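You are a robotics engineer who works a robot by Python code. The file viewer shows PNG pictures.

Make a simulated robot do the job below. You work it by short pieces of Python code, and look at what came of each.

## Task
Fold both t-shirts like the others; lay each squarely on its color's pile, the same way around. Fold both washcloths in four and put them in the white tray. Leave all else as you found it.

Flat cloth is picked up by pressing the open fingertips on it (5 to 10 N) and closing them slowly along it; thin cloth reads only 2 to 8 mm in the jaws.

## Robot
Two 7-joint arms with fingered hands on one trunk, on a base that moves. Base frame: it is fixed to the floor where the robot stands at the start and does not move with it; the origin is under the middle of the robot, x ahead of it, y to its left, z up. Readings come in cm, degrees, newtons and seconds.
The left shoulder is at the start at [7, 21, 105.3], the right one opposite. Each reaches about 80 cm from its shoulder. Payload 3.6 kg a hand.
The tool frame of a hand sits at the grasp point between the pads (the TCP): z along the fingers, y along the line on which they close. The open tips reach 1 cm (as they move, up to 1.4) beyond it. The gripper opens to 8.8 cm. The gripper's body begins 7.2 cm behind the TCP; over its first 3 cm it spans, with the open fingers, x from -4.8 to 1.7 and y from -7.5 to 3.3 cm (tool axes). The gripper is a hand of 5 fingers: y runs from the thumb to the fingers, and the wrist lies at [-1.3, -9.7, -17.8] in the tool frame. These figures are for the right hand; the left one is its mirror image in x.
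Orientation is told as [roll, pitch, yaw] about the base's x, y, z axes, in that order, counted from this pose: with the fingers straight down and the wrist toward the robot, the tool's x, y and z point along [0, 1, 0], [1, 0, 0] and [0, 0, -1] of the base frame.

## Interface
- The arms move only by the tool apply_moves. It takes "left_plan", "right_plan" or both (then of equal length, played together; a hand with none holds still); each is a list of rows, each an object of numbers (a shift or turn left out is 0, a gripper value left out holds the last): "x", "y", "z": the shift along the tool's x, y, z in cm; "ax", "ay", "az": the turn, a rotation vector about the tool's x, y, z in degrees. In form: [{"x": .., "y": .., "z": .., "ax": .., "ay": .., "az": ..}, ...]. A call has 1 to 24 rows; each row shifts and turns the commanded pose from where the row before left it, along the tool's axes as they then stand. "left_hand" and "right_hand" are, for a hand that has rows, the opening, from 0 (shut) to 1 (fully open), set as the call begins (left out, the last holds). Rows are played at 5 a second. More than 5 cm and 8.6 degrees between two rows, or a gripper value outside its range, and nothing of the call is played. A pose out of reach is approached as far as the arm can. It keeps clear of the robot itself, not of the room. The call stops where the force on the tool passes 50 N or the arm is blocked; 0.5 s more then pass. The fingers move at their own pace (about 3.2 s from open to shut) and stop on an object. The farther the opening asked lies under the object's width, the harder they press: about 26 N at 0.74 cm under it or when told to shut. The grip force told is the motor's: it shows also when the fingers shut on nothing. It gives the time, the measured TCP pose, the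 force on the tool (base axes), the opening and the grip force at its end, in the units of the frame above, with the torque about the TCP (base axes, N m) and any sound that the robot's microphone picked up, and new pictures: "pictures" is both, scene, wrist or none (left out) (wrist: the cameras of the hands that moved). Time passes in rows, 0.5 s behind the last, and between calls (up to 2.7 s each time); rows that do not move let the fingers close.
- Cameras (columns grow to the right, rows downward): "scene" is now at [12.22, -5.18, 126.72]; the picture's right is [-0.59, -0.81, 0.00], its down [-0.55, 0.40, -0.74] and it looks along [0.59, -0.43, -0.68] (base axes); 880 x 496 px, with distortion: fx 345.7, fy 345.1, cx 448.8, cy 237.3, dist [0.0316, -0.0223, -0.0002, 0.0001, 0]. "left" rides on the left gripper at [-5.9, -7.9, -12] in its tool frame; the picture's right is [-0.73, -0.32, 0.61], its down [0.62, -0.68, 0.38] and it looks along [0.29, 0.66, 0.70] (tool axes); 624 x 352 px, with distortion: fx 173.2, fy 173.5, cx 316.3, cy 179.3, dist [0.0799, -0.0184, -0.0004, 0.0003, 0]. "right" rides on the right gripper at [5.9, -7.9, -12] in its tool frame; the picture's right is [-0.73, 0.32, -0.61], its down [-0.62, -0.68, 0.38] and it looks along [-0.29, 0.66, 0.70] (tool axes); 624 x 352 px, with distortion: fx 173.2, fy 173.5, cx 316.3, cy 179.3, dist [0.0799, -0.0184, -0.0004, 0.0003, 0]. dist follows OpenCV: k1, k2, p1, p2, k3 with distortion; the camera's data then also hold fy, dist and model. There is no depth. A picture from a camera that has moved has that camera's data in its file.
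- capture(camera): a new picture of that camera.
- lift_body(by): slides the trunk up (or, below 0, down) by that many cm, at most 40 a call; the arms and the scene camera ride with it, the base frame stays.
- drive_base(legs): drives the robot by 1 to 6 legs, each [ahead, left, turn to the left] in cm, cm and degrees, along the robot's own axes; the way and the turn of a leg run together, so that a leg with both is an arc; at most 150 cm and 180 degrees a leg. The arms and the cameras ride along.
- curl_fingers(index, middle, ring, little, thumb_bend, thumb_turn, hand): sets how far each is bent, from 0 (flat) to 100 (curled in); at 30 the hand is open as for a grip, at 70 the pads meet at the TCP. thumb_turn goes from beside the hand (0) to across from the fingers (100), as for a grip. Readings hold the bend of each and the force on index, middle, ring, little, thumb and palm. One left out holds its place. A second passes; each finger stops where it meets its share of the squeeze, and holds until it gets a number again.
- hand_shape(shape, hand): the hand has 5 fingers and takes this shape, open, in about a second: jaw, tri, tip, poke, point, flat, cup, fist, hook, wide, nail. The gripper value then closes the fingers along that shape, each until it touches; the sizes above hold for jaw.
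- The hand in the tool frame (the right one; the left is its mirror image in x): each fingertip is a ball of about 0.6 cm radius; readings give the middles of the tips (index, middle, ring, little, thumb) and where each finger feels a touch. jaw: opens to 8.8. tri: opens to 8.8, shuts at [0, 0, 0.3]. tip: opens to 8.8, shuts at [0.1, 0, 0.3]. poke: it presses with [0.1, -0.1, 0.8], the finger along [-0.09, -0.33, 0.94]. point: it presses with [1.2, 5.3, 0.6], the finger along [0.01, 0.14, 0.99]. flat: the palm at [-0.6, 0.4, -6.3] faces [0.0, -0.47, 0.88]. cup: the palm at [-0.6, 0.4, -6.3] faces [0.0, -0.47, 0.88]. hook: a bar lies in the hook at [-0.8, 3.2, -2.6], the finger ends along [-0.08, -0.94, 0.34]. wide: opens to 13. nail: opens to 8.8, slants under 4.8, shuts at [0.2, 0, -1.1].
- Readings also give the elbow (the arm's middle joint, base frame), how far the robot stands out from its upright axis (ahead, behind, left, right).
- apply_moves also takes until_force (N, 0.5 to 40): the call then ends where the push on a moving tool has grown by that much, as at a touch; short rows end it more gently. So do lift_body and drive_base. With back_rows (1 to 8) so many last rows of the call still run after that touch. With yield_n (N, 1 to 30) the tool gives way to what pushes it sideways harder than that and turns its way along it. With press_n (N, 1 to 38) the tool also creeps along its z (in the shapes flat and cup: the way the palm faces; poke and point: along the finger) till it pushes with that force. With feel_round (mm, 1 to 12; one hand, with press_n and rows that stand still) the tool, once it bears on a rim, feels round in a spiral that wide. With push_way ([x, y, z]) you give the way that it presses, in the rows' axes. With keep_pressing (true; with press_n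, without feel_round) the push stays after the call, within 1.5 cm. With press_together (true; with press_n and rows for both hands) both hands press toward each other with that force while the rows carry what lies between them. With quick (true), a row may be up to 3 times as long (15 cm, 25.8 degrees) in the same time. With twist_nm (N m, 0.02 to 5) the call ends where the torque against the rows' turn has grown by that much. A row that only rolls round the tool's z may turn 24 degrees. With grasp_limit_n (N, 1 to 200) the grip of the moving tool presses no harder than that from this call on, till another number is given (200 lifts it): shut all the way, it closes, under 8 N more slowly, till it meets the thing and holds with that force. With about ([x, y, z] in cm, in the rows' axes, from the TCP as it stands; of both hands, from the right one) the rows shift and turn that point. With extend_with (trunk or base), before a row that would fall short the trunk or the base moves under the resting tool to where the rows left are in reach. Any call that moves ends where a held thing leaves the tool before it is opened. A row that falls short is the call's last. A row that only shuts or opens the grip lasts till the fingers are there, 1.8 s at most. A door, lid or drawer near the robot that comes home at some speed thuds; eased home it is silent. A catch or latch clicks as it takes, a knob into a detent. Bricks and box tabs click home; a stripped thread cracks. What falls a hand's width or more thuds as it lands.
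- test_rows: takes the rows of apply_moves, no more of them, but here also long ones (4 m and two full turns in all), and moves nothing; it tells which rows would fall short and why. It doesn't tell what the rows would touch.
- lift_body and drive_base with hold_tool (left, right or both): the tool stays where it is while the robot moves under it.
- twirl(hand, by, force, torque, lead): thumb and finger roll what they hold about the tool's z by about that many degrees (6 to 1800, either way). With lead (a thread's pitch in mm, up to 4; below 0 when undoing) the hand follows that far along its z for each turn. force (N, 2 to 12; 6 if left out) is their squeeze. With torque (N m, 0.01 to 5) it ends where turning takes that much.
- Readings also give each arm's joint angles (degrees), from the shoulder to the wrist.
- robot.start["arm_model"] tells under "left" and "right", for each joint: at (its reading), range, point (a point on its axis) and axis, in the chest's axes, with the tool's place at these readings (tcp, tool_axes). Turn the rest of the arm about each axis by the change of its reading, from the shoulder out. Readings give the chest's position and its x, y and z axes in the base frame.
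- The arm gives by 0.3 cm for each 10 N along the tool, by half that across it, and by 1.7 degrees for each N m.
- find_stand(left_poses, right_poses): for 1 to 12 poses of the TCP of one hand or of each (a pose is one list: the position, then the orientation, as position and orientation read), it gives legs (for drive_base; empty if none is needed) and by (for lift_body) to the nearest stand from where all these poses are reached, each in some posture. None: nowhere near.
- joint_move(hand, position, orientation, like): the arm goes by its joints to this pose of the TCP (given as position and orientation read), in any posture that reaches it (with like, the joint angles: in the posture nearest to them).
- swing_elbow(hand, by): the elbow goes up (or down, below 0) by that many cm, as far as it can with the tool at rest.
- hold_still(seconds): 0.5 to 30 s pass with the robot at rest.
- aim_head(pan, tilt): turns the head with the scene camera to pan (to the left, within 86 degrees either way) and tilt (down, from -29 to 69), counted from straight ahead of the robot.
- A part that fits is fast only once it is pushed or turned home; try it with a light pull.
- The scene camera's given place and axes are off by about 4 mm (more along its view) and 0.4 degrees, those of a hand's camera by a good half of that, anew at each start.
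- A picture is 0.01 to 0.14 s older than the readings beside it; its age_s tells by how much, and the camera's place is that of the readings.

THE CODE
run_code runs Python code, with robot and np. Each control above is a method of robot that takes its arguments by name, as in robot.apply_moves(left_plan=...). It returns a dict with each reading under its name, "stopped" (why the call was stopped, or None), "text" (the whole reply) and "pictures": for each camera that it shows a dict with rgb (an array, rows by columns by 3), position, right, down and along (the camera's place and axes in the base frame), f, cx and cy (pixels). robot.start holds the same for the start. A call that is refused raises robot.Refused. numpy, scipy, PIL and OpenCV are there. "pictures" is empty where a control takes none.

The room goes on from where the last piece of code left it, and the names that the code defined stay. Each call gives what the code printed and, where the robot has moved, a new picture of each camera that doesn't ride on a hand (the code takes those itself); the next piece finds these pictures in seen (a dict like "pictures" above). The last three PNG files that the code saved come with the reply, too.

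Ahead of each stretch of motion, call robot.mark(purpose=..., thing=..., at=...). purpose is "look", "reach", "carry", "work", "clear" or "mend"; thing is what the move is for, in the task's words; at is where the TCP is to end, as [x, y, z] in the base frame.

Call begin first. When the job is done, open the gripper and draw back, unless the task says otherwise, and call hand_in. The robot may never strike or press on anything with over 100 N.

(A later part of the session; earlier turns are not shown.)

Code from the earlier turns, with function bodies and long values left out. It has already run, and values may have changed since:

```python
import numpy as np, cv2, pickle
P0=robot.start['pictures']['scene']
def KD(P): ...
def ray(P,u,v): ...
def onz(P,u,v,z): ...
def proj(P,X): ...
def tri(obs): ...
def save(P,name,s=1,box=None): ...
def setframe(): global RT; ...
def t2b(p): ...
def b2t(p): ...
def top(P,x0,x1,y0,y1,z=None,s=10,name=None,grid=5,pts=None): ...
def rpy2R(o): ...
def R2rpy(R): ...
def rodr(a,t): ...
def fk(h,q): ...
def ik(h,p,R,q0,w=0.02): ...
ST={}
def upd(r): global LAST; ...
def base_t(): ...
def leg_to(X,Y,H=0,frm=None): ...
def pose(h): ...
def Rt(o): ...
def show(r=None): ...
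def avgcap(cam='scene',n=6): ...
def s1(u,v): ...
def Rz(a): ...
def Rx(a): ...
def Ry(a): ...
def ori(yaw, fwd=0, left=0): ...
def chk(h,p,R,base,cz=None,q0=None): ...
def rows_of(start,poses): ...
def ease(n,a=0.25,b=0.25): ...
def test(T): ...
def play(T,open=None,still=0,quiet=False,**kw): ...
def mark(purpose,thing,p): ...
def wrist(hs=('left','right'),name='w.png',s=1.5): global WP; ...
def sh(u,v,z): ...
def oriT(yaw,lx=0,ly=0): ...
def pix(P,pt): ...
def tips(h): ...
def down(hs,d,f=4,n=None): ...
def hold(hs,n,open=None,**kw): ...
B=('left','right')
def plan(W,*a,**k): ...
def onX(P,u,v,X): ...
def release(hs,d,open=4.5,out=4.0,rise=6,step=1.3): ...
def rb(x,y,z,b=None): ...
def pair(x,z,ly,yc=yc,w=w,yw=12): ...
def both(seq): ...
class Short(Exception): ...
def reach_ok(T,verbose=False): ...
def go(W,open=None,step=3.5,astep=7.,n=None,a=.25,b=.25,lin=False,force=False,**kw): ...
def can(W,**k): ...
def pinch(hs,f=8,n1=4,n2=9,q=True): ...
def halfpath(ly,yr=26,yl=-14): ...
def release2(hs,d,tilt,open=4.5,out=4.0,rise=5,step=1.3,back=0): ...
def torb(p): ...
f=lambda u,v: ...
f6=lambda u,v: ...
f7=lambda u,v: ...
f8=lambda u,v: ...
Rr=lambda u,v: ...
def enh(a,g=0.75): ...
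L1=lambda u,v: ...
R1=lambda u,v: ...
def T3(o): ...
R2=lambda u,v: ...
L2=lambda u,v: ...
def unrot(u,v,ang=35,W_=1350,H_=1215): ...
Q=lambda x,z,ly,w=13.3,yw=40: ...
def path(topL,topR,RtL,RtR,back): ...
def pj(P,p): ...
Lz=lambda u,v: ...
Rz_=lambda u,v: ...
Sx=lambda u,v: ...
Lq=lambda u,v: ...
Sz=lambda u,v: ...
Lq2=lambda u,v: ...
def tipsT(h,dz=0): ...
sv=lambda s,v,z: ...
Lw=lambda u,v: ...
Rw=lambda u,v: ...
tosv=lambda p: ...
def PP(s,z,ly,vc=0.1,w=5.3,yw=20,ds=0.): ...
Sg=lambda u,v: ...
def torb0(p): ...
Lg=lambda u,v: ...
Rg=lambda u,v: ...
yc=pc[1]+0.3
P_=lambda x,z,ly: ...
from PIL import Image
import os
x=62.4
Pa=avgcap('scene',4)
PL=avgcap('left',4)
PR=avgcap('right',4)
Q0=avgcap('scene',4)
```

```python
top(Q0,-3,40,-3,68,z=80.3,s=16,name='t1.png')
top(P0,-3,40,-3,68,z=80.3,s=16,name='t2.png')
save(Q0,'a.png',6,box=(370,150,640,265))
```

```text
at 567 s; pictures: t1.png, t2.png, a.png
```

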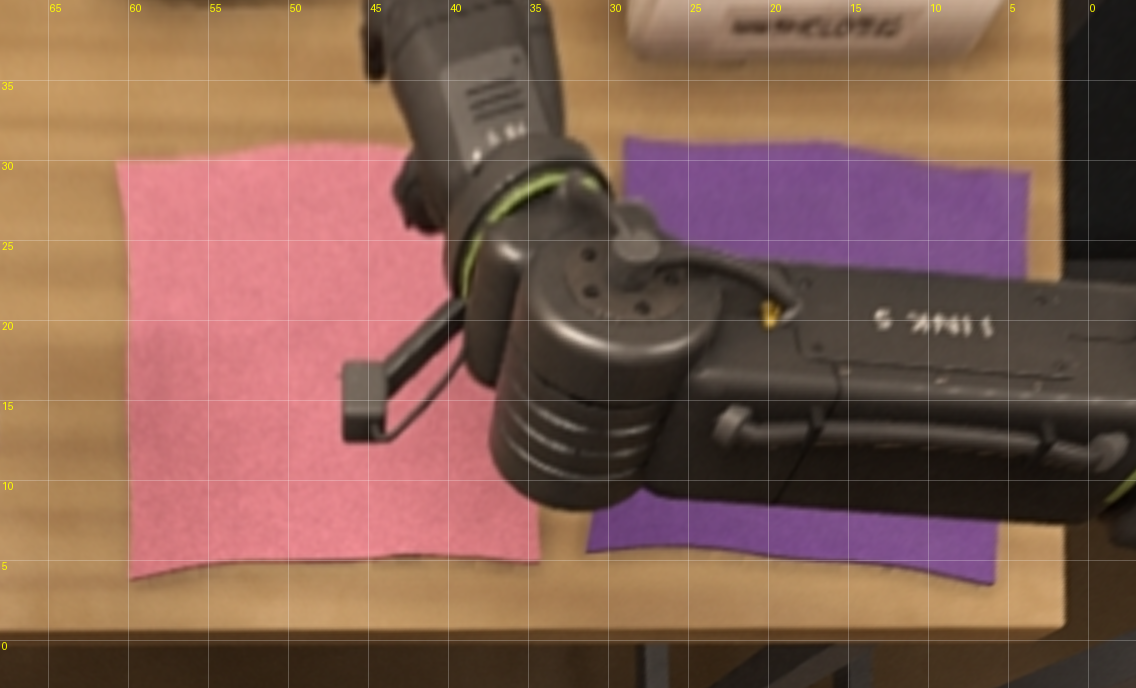

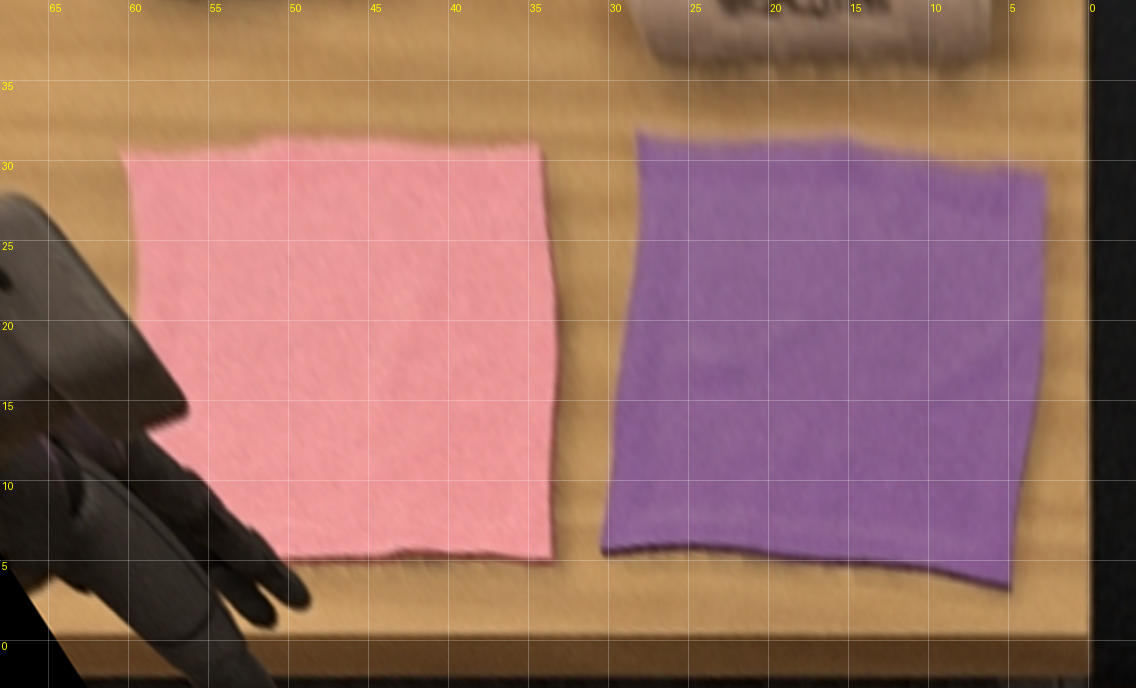

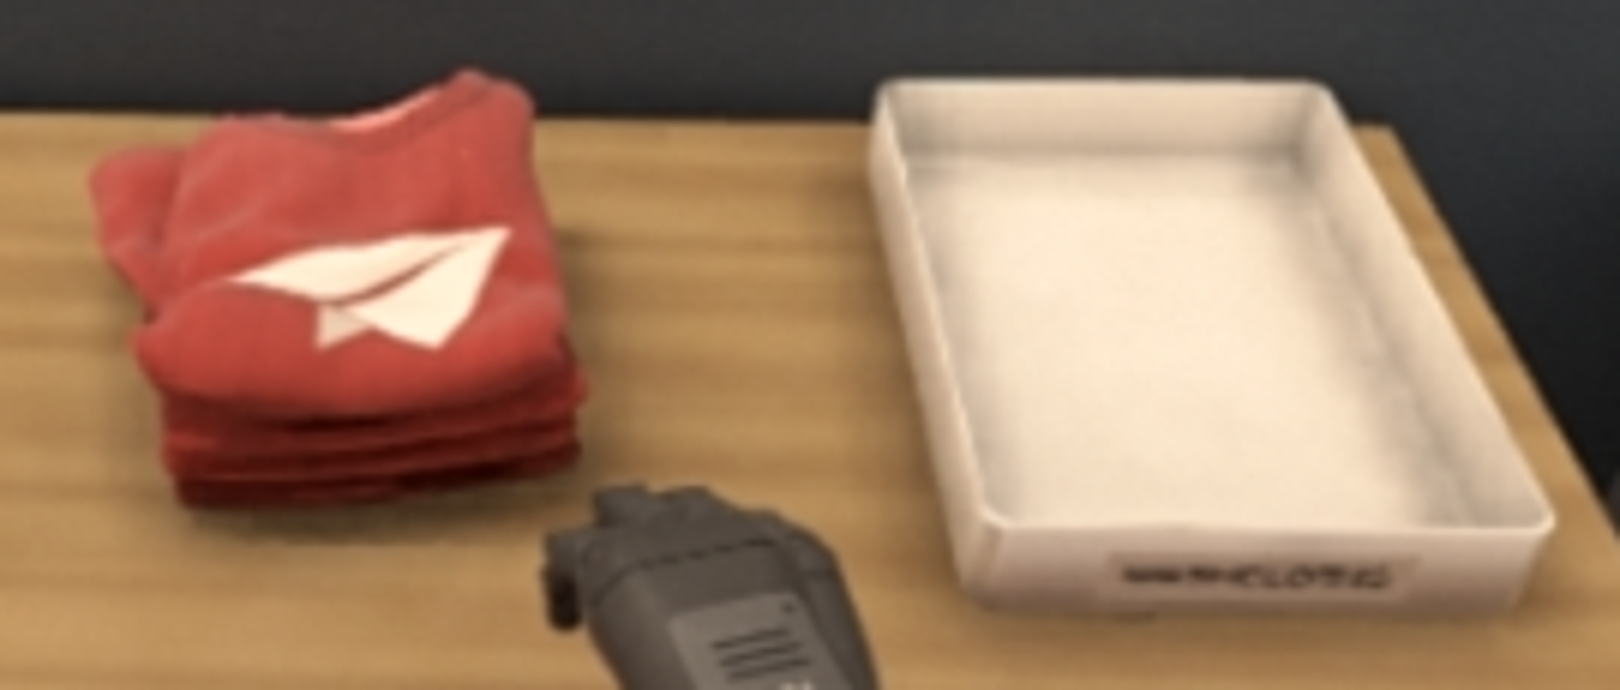

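```python
top(Q0,32,72,36,74,z=86.5,s=18,name='t1.png')
top(Q0,30,75,0,36,z=85.5,s=16,name='t2.png')
top(Q0,30,75,0,36,z=80.3,s=16,name='t3.png')
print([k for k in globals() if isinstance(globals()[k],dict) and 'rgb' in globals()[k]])
```

```text
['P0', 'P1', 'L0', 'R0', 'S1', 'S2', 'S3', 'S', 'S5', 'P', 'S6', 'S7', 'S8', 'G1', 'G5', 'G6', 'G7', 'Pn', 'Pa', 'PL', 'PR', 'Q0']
at 567 s; pictures: t1.png, t2.png, t3.png
```

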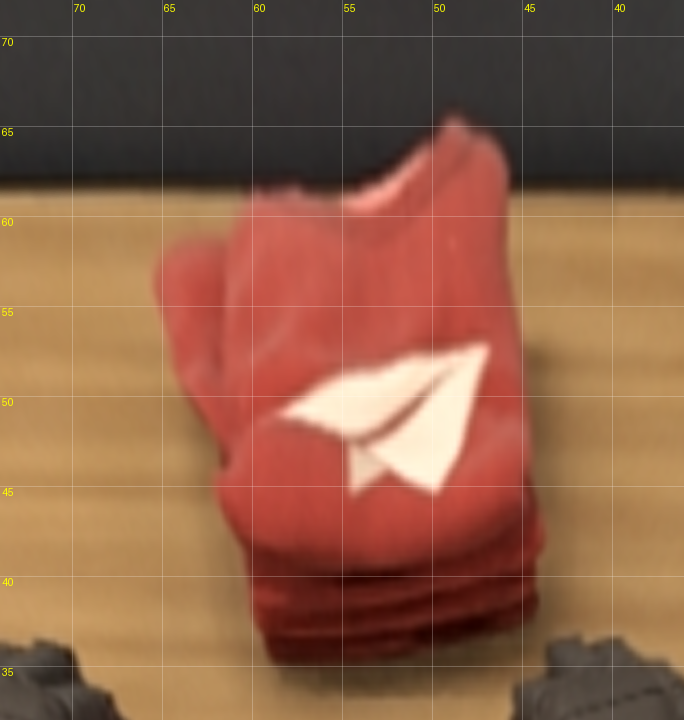

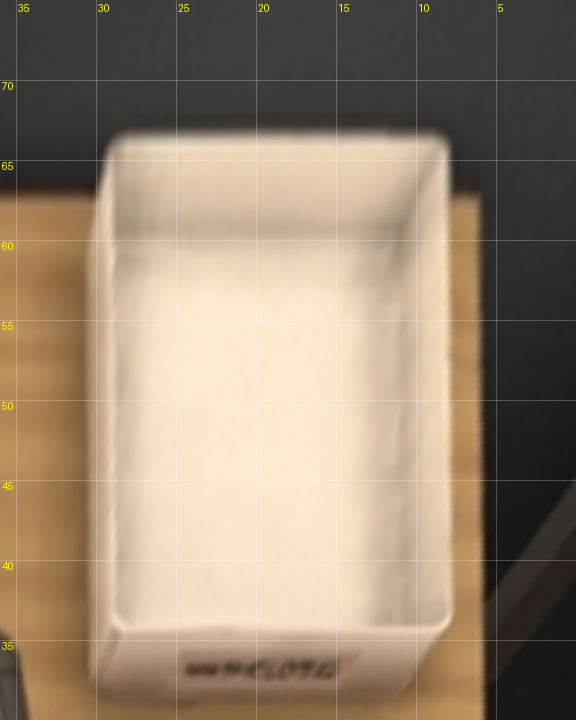

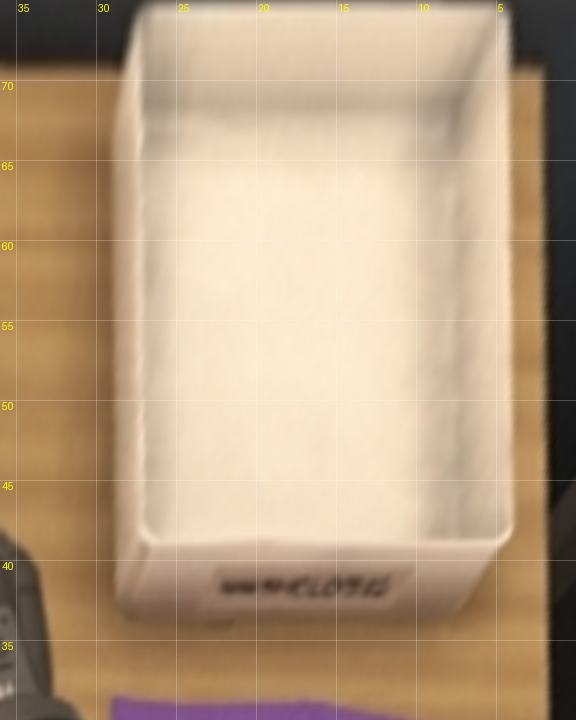

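```python
def cl(Xl,Xr,z,ly,Yl,Yr,yaw=1.7,yw=0):
    return {'left':(np.array([Xl,Yl,z]),oriT(yaw-yw,0,ly)),'right':(np.array([Xr,Yr,z]),oriT(yaw+yw,0,ly))}
print(P_(60,90,0))
print(both([P_(60,90,0)]))
```

```text
((array([25.63129545, 60.36148896, 90.        ]), array([[ 0.26050451,  0.96547263,  0.        ],
       [ 0.96547263, -0.26050451,  0.        ],
       [ 0.        ,  0.        , -1.        ]])), (array([25.81821252, 48.46295703, 90.        ]), array([[-0.29070219,  0.95681358,  0.        ],
       [ 0.95681358,  0.29070219,  0.        ],
       [ 0.        ,  0.        , -1.        ]])))
{'left': [(array([25.63129545, 60.36148896, 90.        ]), array([[ 0.26050451,  0.96547263,  0.        ],
       [ 0.96547263, -0.26050451,  0.        ],
       [ 0.        ,  0.        , -1.        ]]))], 'right': [(array([25.81821252, 48.46295703, 90.        ]), array([[-0.29070219,  0.95681358,  0.        ],
       [ 0.95681358,  0.29070219,  0.        ],
       [ 0.        ,  0.        , -1.        ]]))]}
at 567 s; pictures: none, as the robot has not moved
```

```python
def cl(Xl,Xr,z,ly,Yl,Yr,yaw=1.7,yw=0):
    return ((np.array([Xl,Yl,z]),oriT(yaw-yw,0,ly)),(np.array([Xr,Yr,z]),oriT(yaw+yw,0,ly)))
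for yw in (0,8):
  for lyf in (15,25,35,45):
    seq=[cl(27.5,28.3,87,5,58.2,37.6,yw=yw),cl(28.5,29.3,81.5,0,58.2,37.6,yw=yw),cl(24,24.8,88,lyf*.3,58.1,37.5,yw=yw),cl(18,18.8,90,lyf*.6,57.9,37.3,yw=yw),cl(12,12.8,87,lyf*.85,57.7,37.1,yw=yw),cl(6,6.8,82.3,lyf,57.5,36.9,yw=yw),cl(1,1.8,85,lyf,57.5,36.9,yw=yw)]
    print(yw,lyf,end=' ');can(both(seq),step=5)
```

```text
0 15 19 rows: left hand would fall short: row 16, 17, 18, 19 (row 16: joint 3, 6 at its end (1 is at the shoulder); short by 2.1 cm and 2.0 degrees; another posture of the arm reaches the last pose; with extend_with the robot looks for a place from which the rows are in reach)
0 25 19 rows: left hand would fall short: row 15, 16, 17, 18 (row 15: joint 3, 6 at its end (1 is at the shoulder); short by 4.4 cm and 3.0 degrees; another posture of the arm reaches the last pose; with extend_with the robot looks for a place from which the rows are in reach)
0 35 19 rows: every row is in reach
0 45 18 rows: every row is in reach
8 15 19 rows: every row is in reach
8 25 19 rows: every row is in reach
8 35 18 rows: every row is in reach
8 45 18 rows: every row is in reach
at 567 s; pictures: scene
```

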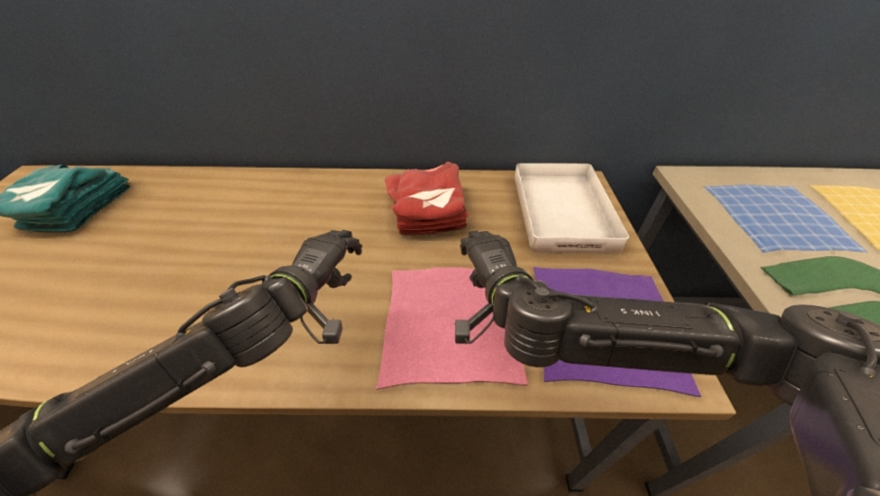

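```python
mark('reach','pink washcloth',(28.5,58.2,81.5))
go(both([cl(26.5,27.3,88.5,8,58.8,38.2,yw=8),cl(28.5,29.3,83.2,0,58.2,37.6,yw=6)]),open=4.8,step=3)
wrist()
PL=avgcap('left',3);PR=avgcap('right',3);Pa=avgcap('scene',3)
def mos(ims,name):
    I=[Image.open(i).copy() for i in ims]
    M=Image.new('RGB',(sum(i.width for i in I)+10*(len(I)-1),max(i.height for i in I)));x=0
    for i in I: M.paste(i,(x,0));x+=i.width+10
    for i in ims: os.remove(i)
    M.save(name)
def tops(Ps,x0,x1,y0,y1,z=80.3,s=16,name='t.png',pts=None,grid=5):
    ims=[]
    for k,P in enumerate(Ps):
        n='_%d.png'%k; top(P,x0,x1,y0,y1,z=z,s=s,name=n,pts=pts,grid=grid); ims.append(n)
    mos(ims,name)
tops([PL,PR,Pa],0,38,30,66)
for h in B: print(h,np.round(tipsT(h),1).tolist())
```

```text
t 569.2 stopped None base [-34.2  47.2   0.9] chest z 118.26
  left [28.46 58.07 83.27] [-0.1  0.  -4.3] F [ 0.  -0.1  0.6] open 4.72 gf 0.1 ff [0.0, 0.0, 0.0, 0.0, 0.0, 0.0] q [48, 22, -55, 79, 26, -67, 41]
  right [29.25 37.52 83.22] [ 0.1 -0.1  7.7] F [ 0.6  0.1 -0.1] open 4.66 gf 0.0 ff [0.0, 0.0, 0.1, 0.0, 0.1, 0.0] q [68, 28, -88, 78, 42, -54, 57]
   ["left joints allow a turn about the tool's z of: [80.0, -30.0]", "right joints allow a turn about the tool's z of: [80.0, -80.0]"]
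left [[31.4, 57.3, 83.0], [31.5, 58.7, 82.9], [31.6, 60.1, 83.2], [31.9, 61.3, 84.3], [25.5, 58.3, 83.1]]
right [[32.1, 38.4, 82.9], [32.4, 37.1, 82.9], [32.5, 35.7, 83.2], [32.9, 34.5, 84.3], [26.1, 37.1, 83.1]]
at 569 s; pictures: scene, w.png, t.png
```

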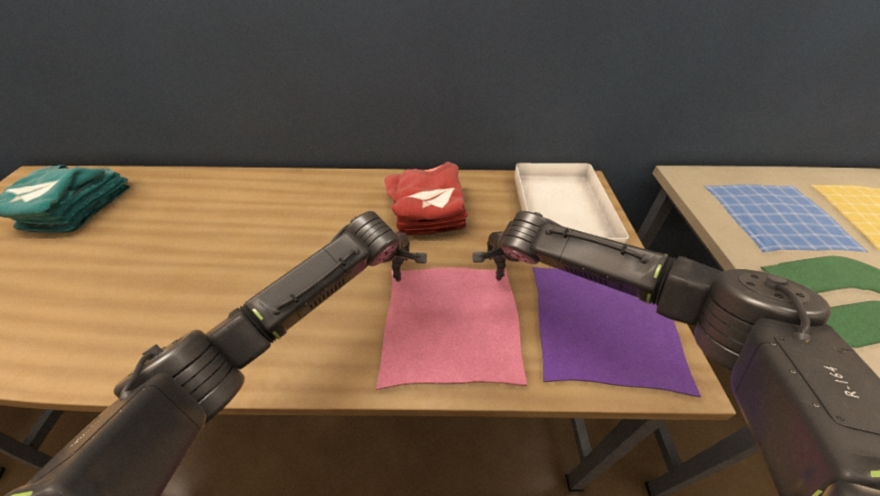

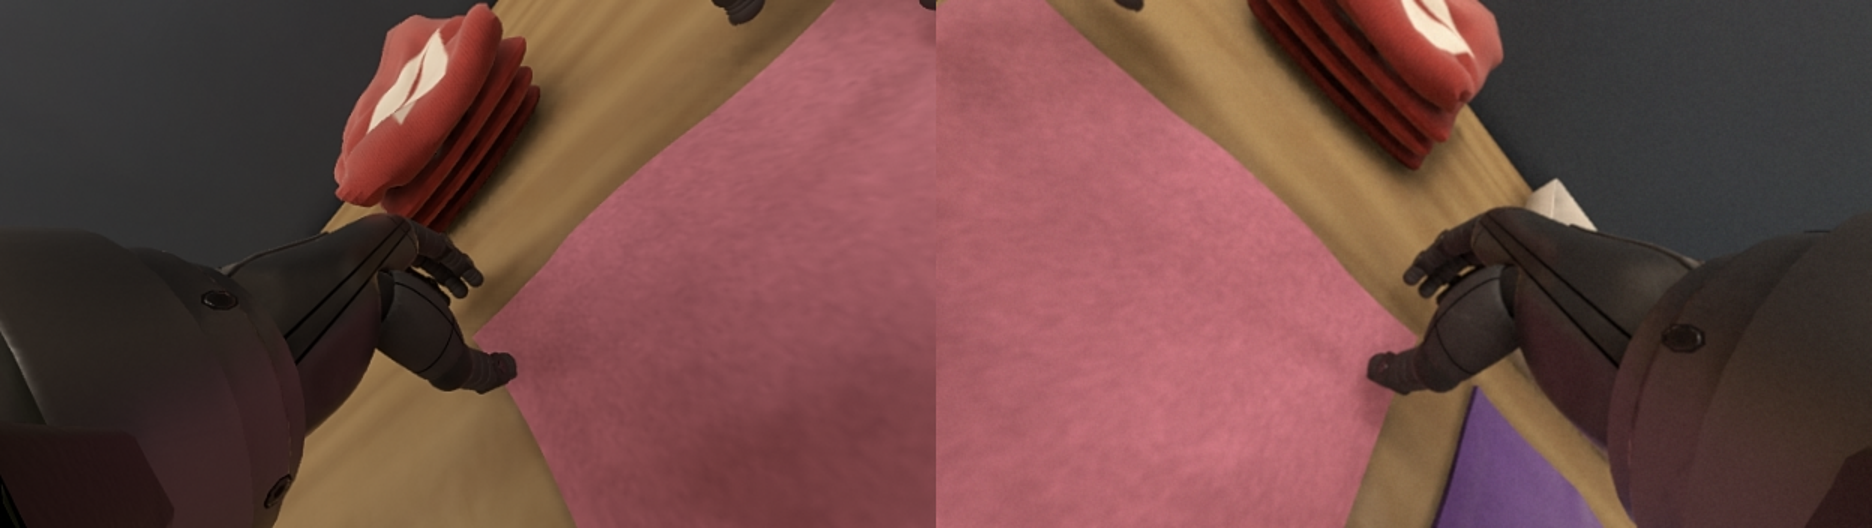

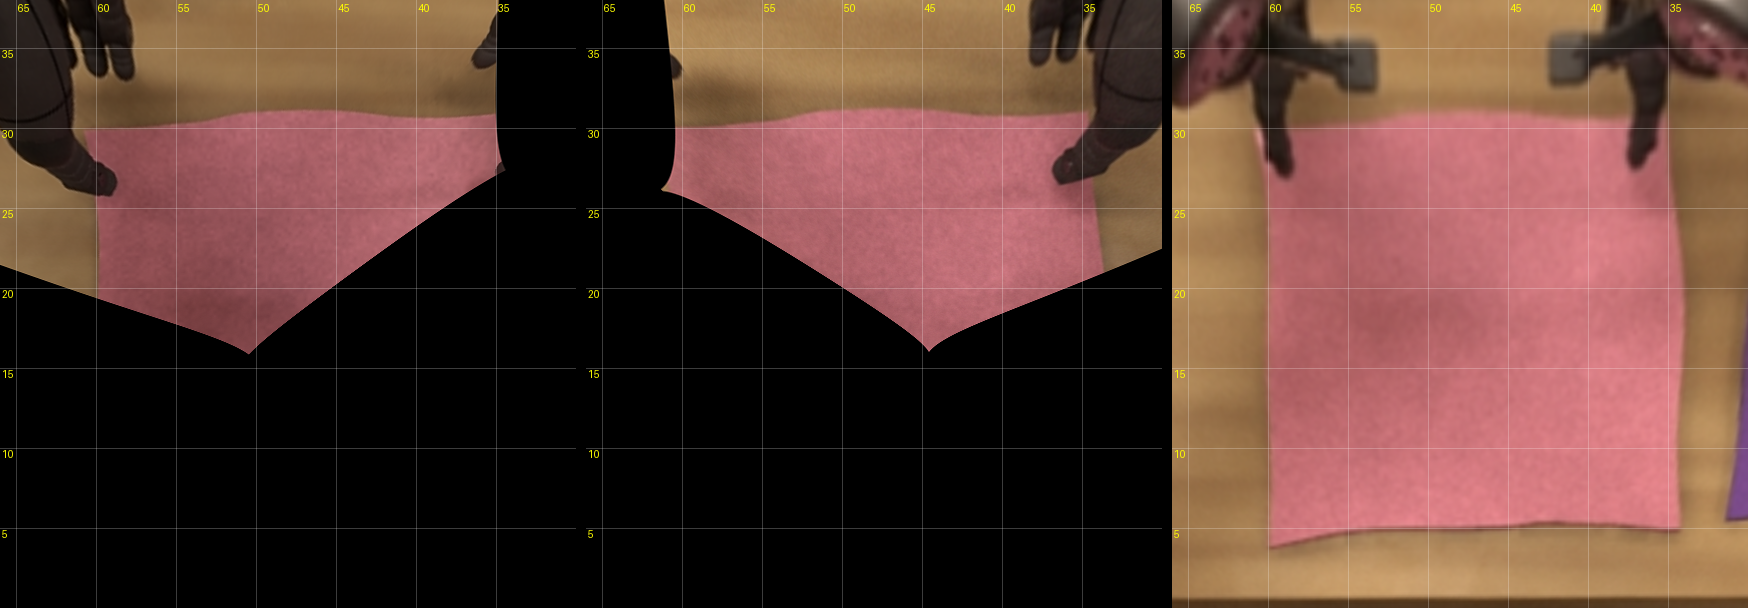

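```python
go(both([cl(28.5,29.3,81.7,0,57.9,37.4,yw=6)]),step=.8,quiet=True)
pinch(B,8)
show()
wrist()
Pa=avgcap('scene',3)
tops([Pa],0,38,30,66)
```

```text
t 575.8 stopped None base [-34.2  47.2   0.9] chest z 118.27
  left [28.45 57.85 81.13] [-0.1 -0.1 -4.4] F [-1.5 -1.2  8.5] open 0.0 gf 25.7 ff [0.0, 0.1, 0.0, 0.0, 0.1, 0.0] q [47, 21, -55, 75, 25, -63, 41]
  right [29.24 37.46 81.04] [0.2 0.  7.7] F [-1.4 -0.3  8.3] open 0.0 gf 26.3 ff [0.1, 0.0, 0.0, 0.0, 0.1, 0.1] q [66, 27, -88, 74, 40, -51, 57]
   ["left joints allow a turn about the tool's z of: [80.0, -30.0]", "right joints allow a turn about the tool's z of: [80.0, -30.0]"]
   left tips [[-0.46, -0.25, 0.25], [0.89, -0.18, 0.3], [2.22, -0.21, -0.03], [3.63, 0.0, -1.16], [-0.12, -1.39, 0.17]]
   right tips [[0.46, -0.19, 0.19], [-0.94, -0.33, 0.18], [-2.31, -0.08, 0.09], [-3.62, -0.05, -1.05], [-0.03, -1.63, 0.18]]
t 575.8 stopped None base [-34.2  47.2   0.9] chest z 118.27
  left [28.45 57.85 81.13] [-0.1 -0.1 -4.4] F [-1.5 -1.2  8.5] open 0.0 gf 25.7 ff [0.0, 0.1, 0.0, 0.0, 0.1, 0.0] q [47, 21, -55, 75, 25, -63, 41]
  right [29.24 37.46 81.04] [0.2 0.  7.7] F [-1.4 -0.3  8.3] open 0.0 gf 26.3 ff [0.1, 0.0, 0.0, 0.0, 0.1, 0.1] q [66, 27, -88, 74, 40, -51, 57]
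   ["left joints allow a turn about the tool's z of: [80.0, -30.0]", "right joints allow a turn about the tool's z of: [80.0, -30.0]"]
at 576 s; pictures: scene, w.png, t.png
```

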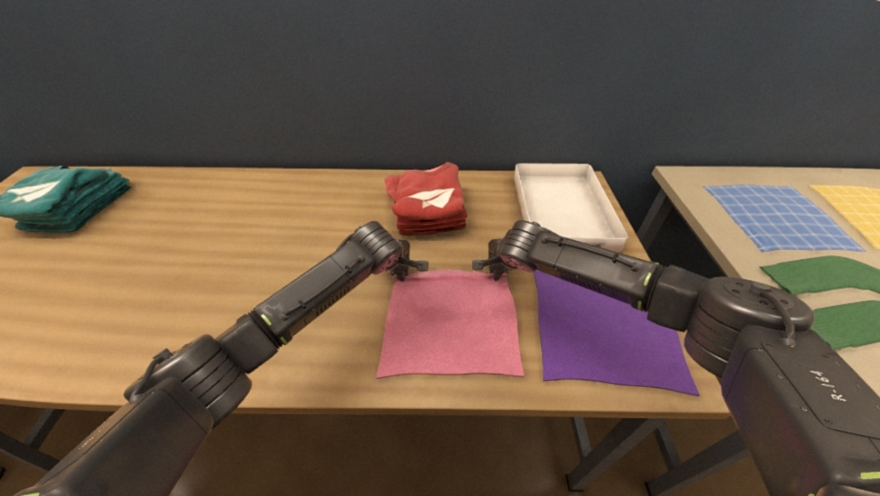

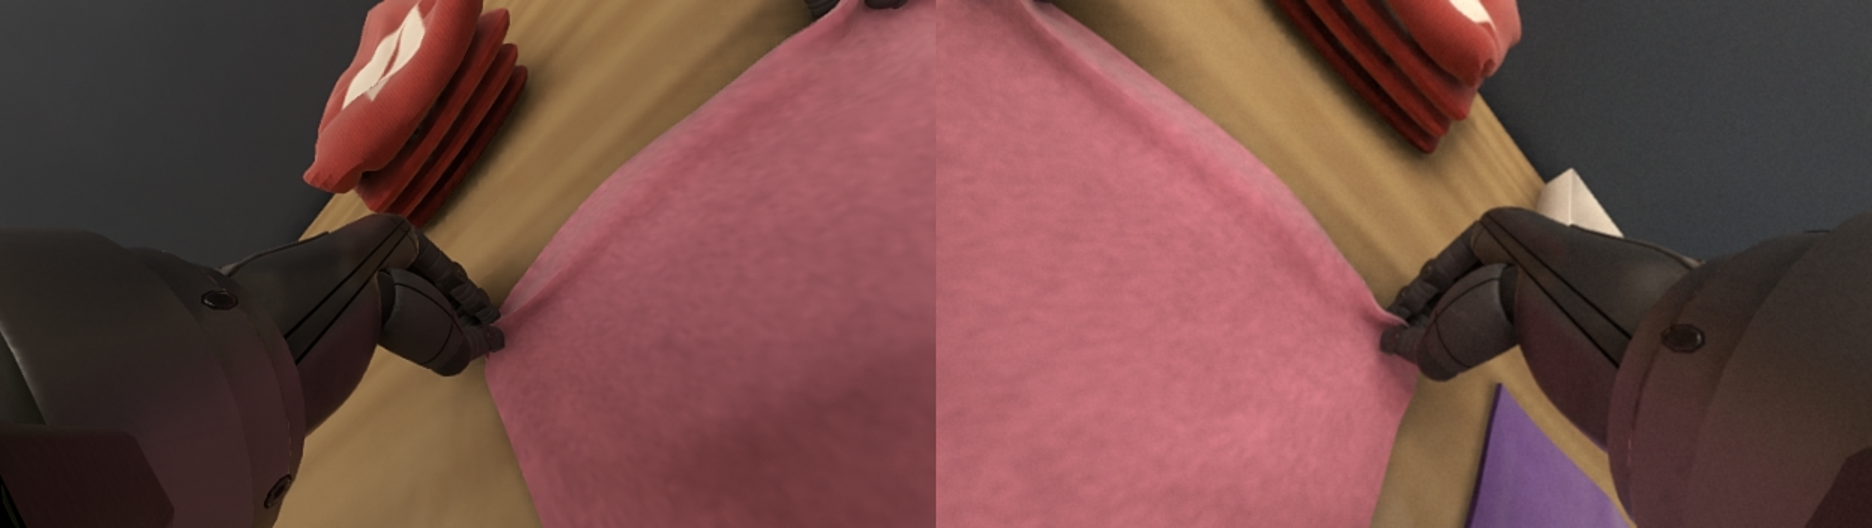

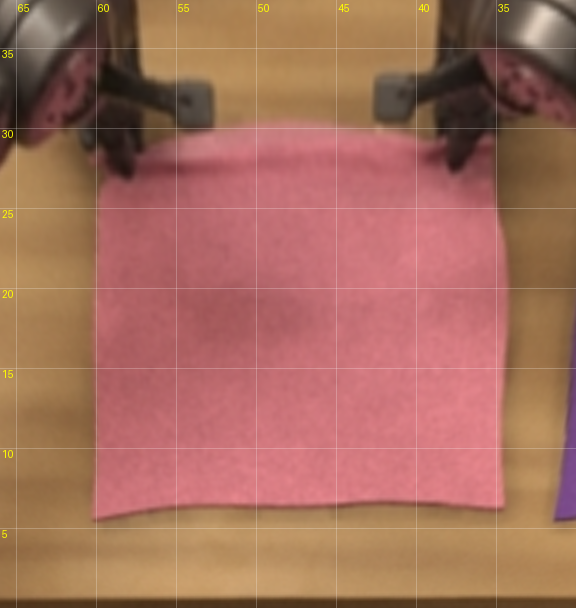

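```python
mark('work','pink washcloth',(10.5,57.6,82.3))
go(both([cl(27.6,28.4,84,6,57.9,37.4,yw=6),cl(24.3,25.1,87.6,16,57.9,37.3,yw=6),cl(19.5,20.3,88.6,26,57.8,37.2,yw=6),cl(15.5,16.2,86.6,34,57.7,37.1,yw=6),cl(13,13.7,84.3,40,57.6,37.0,yw=6)]),step=1.6)
wrist()
Pa=avgcap('scene',3)
PL=avgcap('left',3);PR=avgcap('right',3)
tops([PL,PR,Pa],0,38,30,66)
```

```text
t 579.6 stopped None base [-34.2  47.2   0.9] chest z 118.24
  left [13.02 57.62 83.95] [  0.4 -39.9  -4.4] F [-2.1  0.2  0.9] open 0.0 gf 26.2 ff [0.0, 0.0, 0.0, 0.0, 0.1, 0.1] q [11, 38, -57, 119, -45, -58, 79]
  right [13.73 36.94 83.93] [ -0.3 -39.8   7.8] F [2.7 0.9 0.9] open 0.0 gf 25.8 ff [0.0, 0.0, 0.0, 0.0, 0.0, 0.0] q [40, 46, -91, 119, -40, -70, 100]
   ["left joints allow a turn about the tool's z of: [120.0, -70.0]", "right joints allow a turn about the tool's z of: [80.0, -110.0]"]
at 580 s; pictures: scene, w.png, t.png
```

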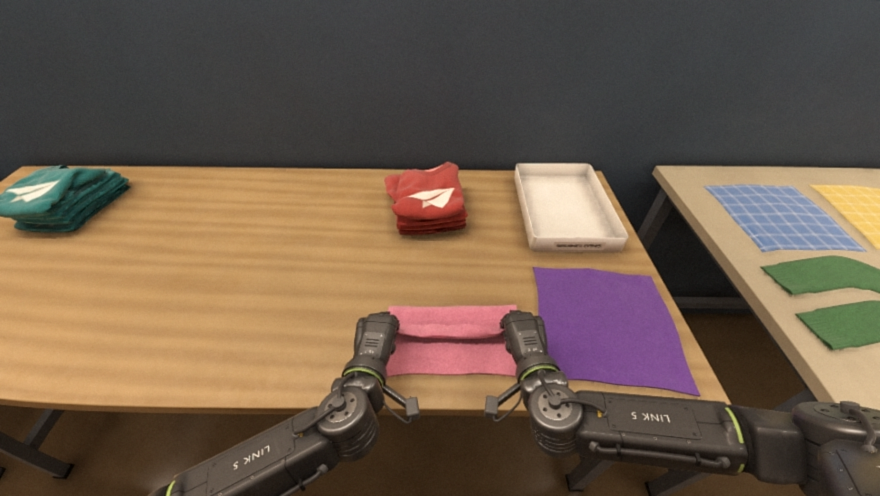

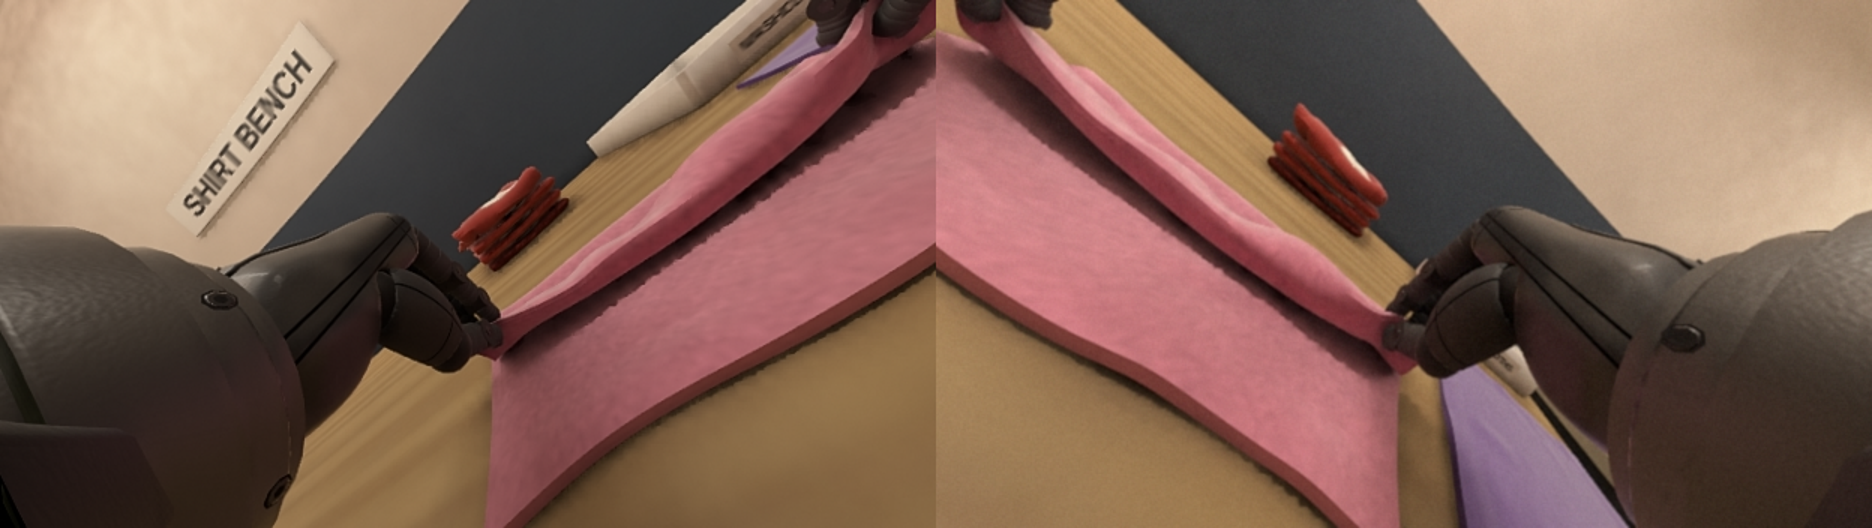

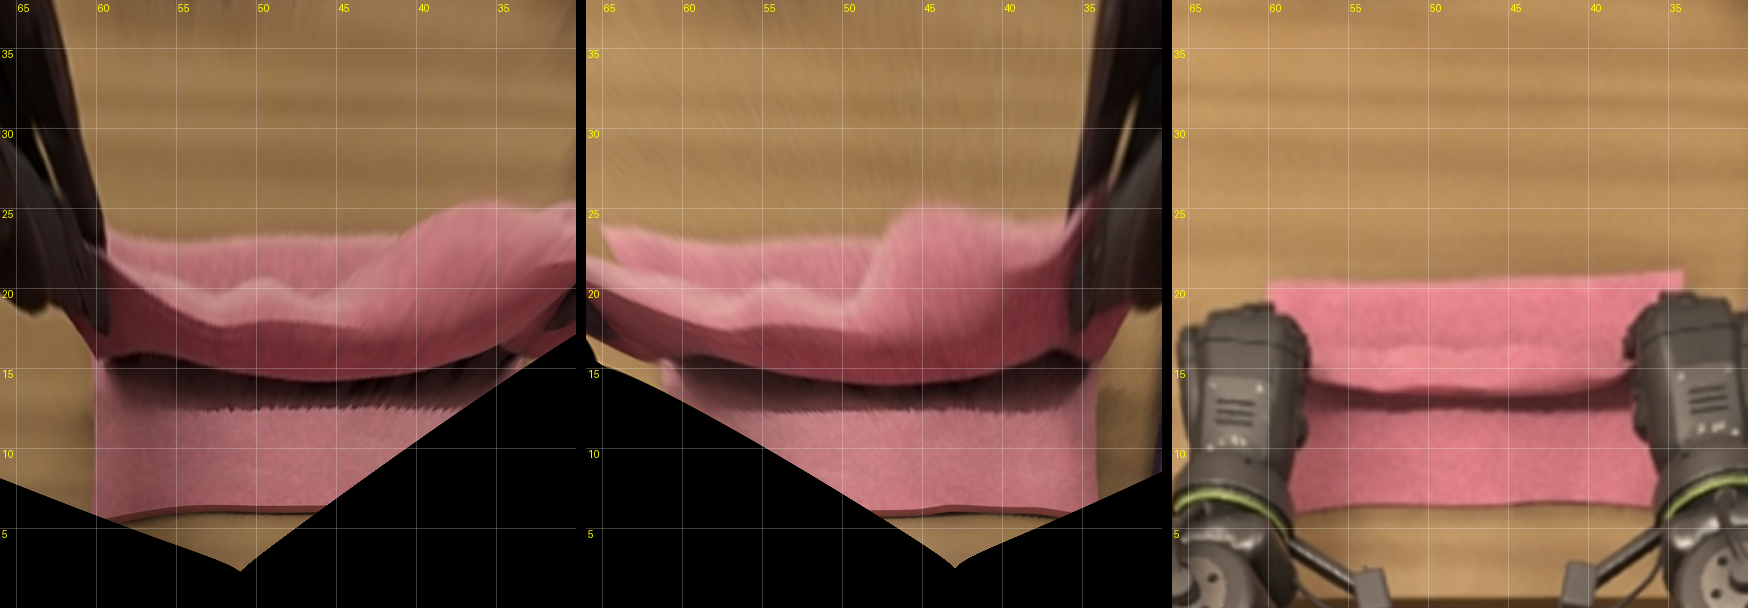

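```python
go(both([cl(11.6,12.4,83.2,37,57.6,37.0,yw=7),cl(10.4,11.1,82.4,30,57.6,37.0,yw=7)]),step=1.0)
wrist()
Pa=avgcap('scene',3)
tops([Pa],0,30,30,66,s=24,z=80.7)
```

```text
t 582.0 stopped None base [-34.2  47.2   0.9] chest z 118.3
  left [10.47 57.6  82.37] [  0.1 -29.9  -5.4] F [-2.  -0.1  1.2] open 0.0 gf 25.8 ff [0.1, 0.1, 0.0, 0.0, 0.0, 0.1] q [12, 40, -58, 123, -32, -62, 73]
  right [11.19 36.98 82.37] [  0.3 -30.3   8.6] F [2.3 1.  1.4] open 0.0 gf 26.3 ff [0.0, 0.1, 0.0, 0.0, 0.0, 0.0] q [42, 48, -92, 123, -29, -70, 96]
   ["left joints allow a turn about the tool's z of: [110.0, -60.0]", "right joints allow a turn about the tool's z of: [70.0, -100.0]"]
at 582 s; pictures: scene, w.png, t.png
```

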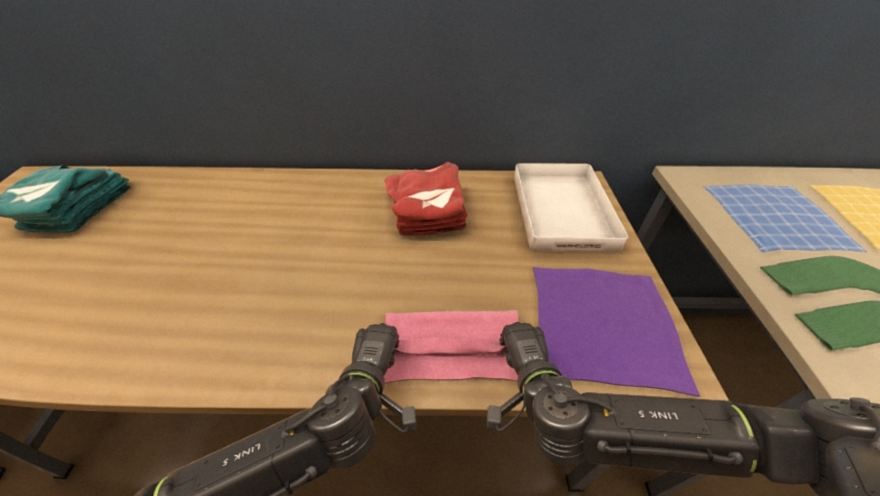

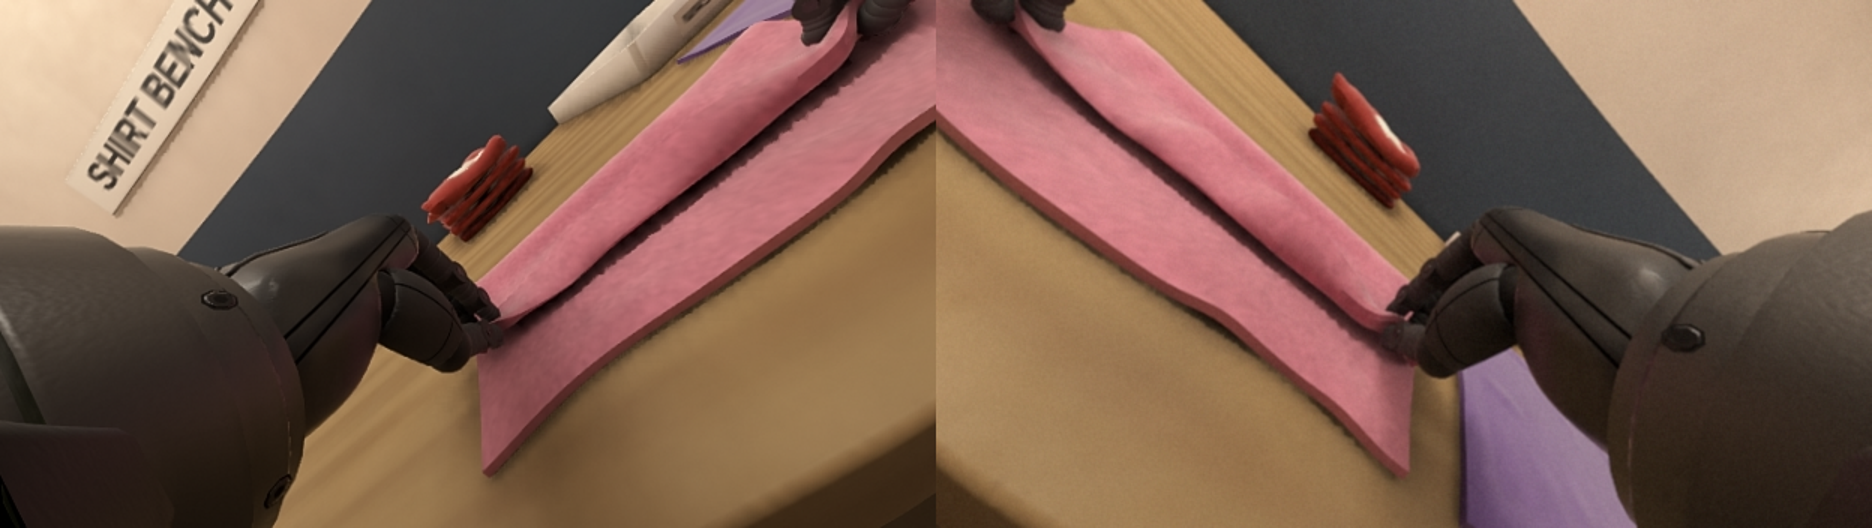

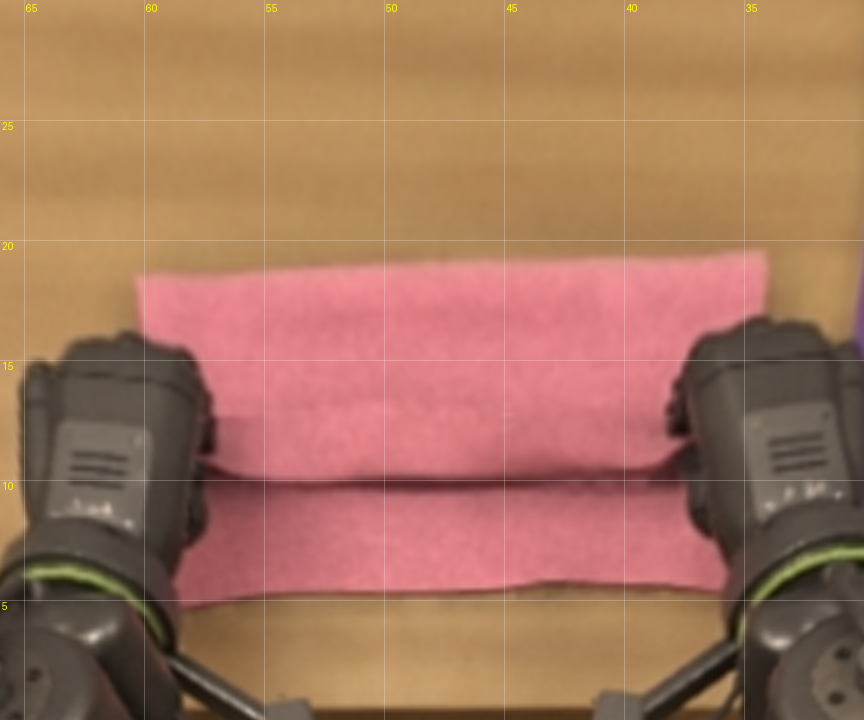

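```python
PL=avgcap('left',6);PR=avgcap('right',6)
save(PL,'l.png',5,box=(290,0,624,330))
save(PR,'r.png',5,box=(0,0,334,330))
save(avgcap('scene',6),'a.png',8,box=(350,295,555,395))
```

```text
at 582 s; pictures: l.png, r.png, a.png
```

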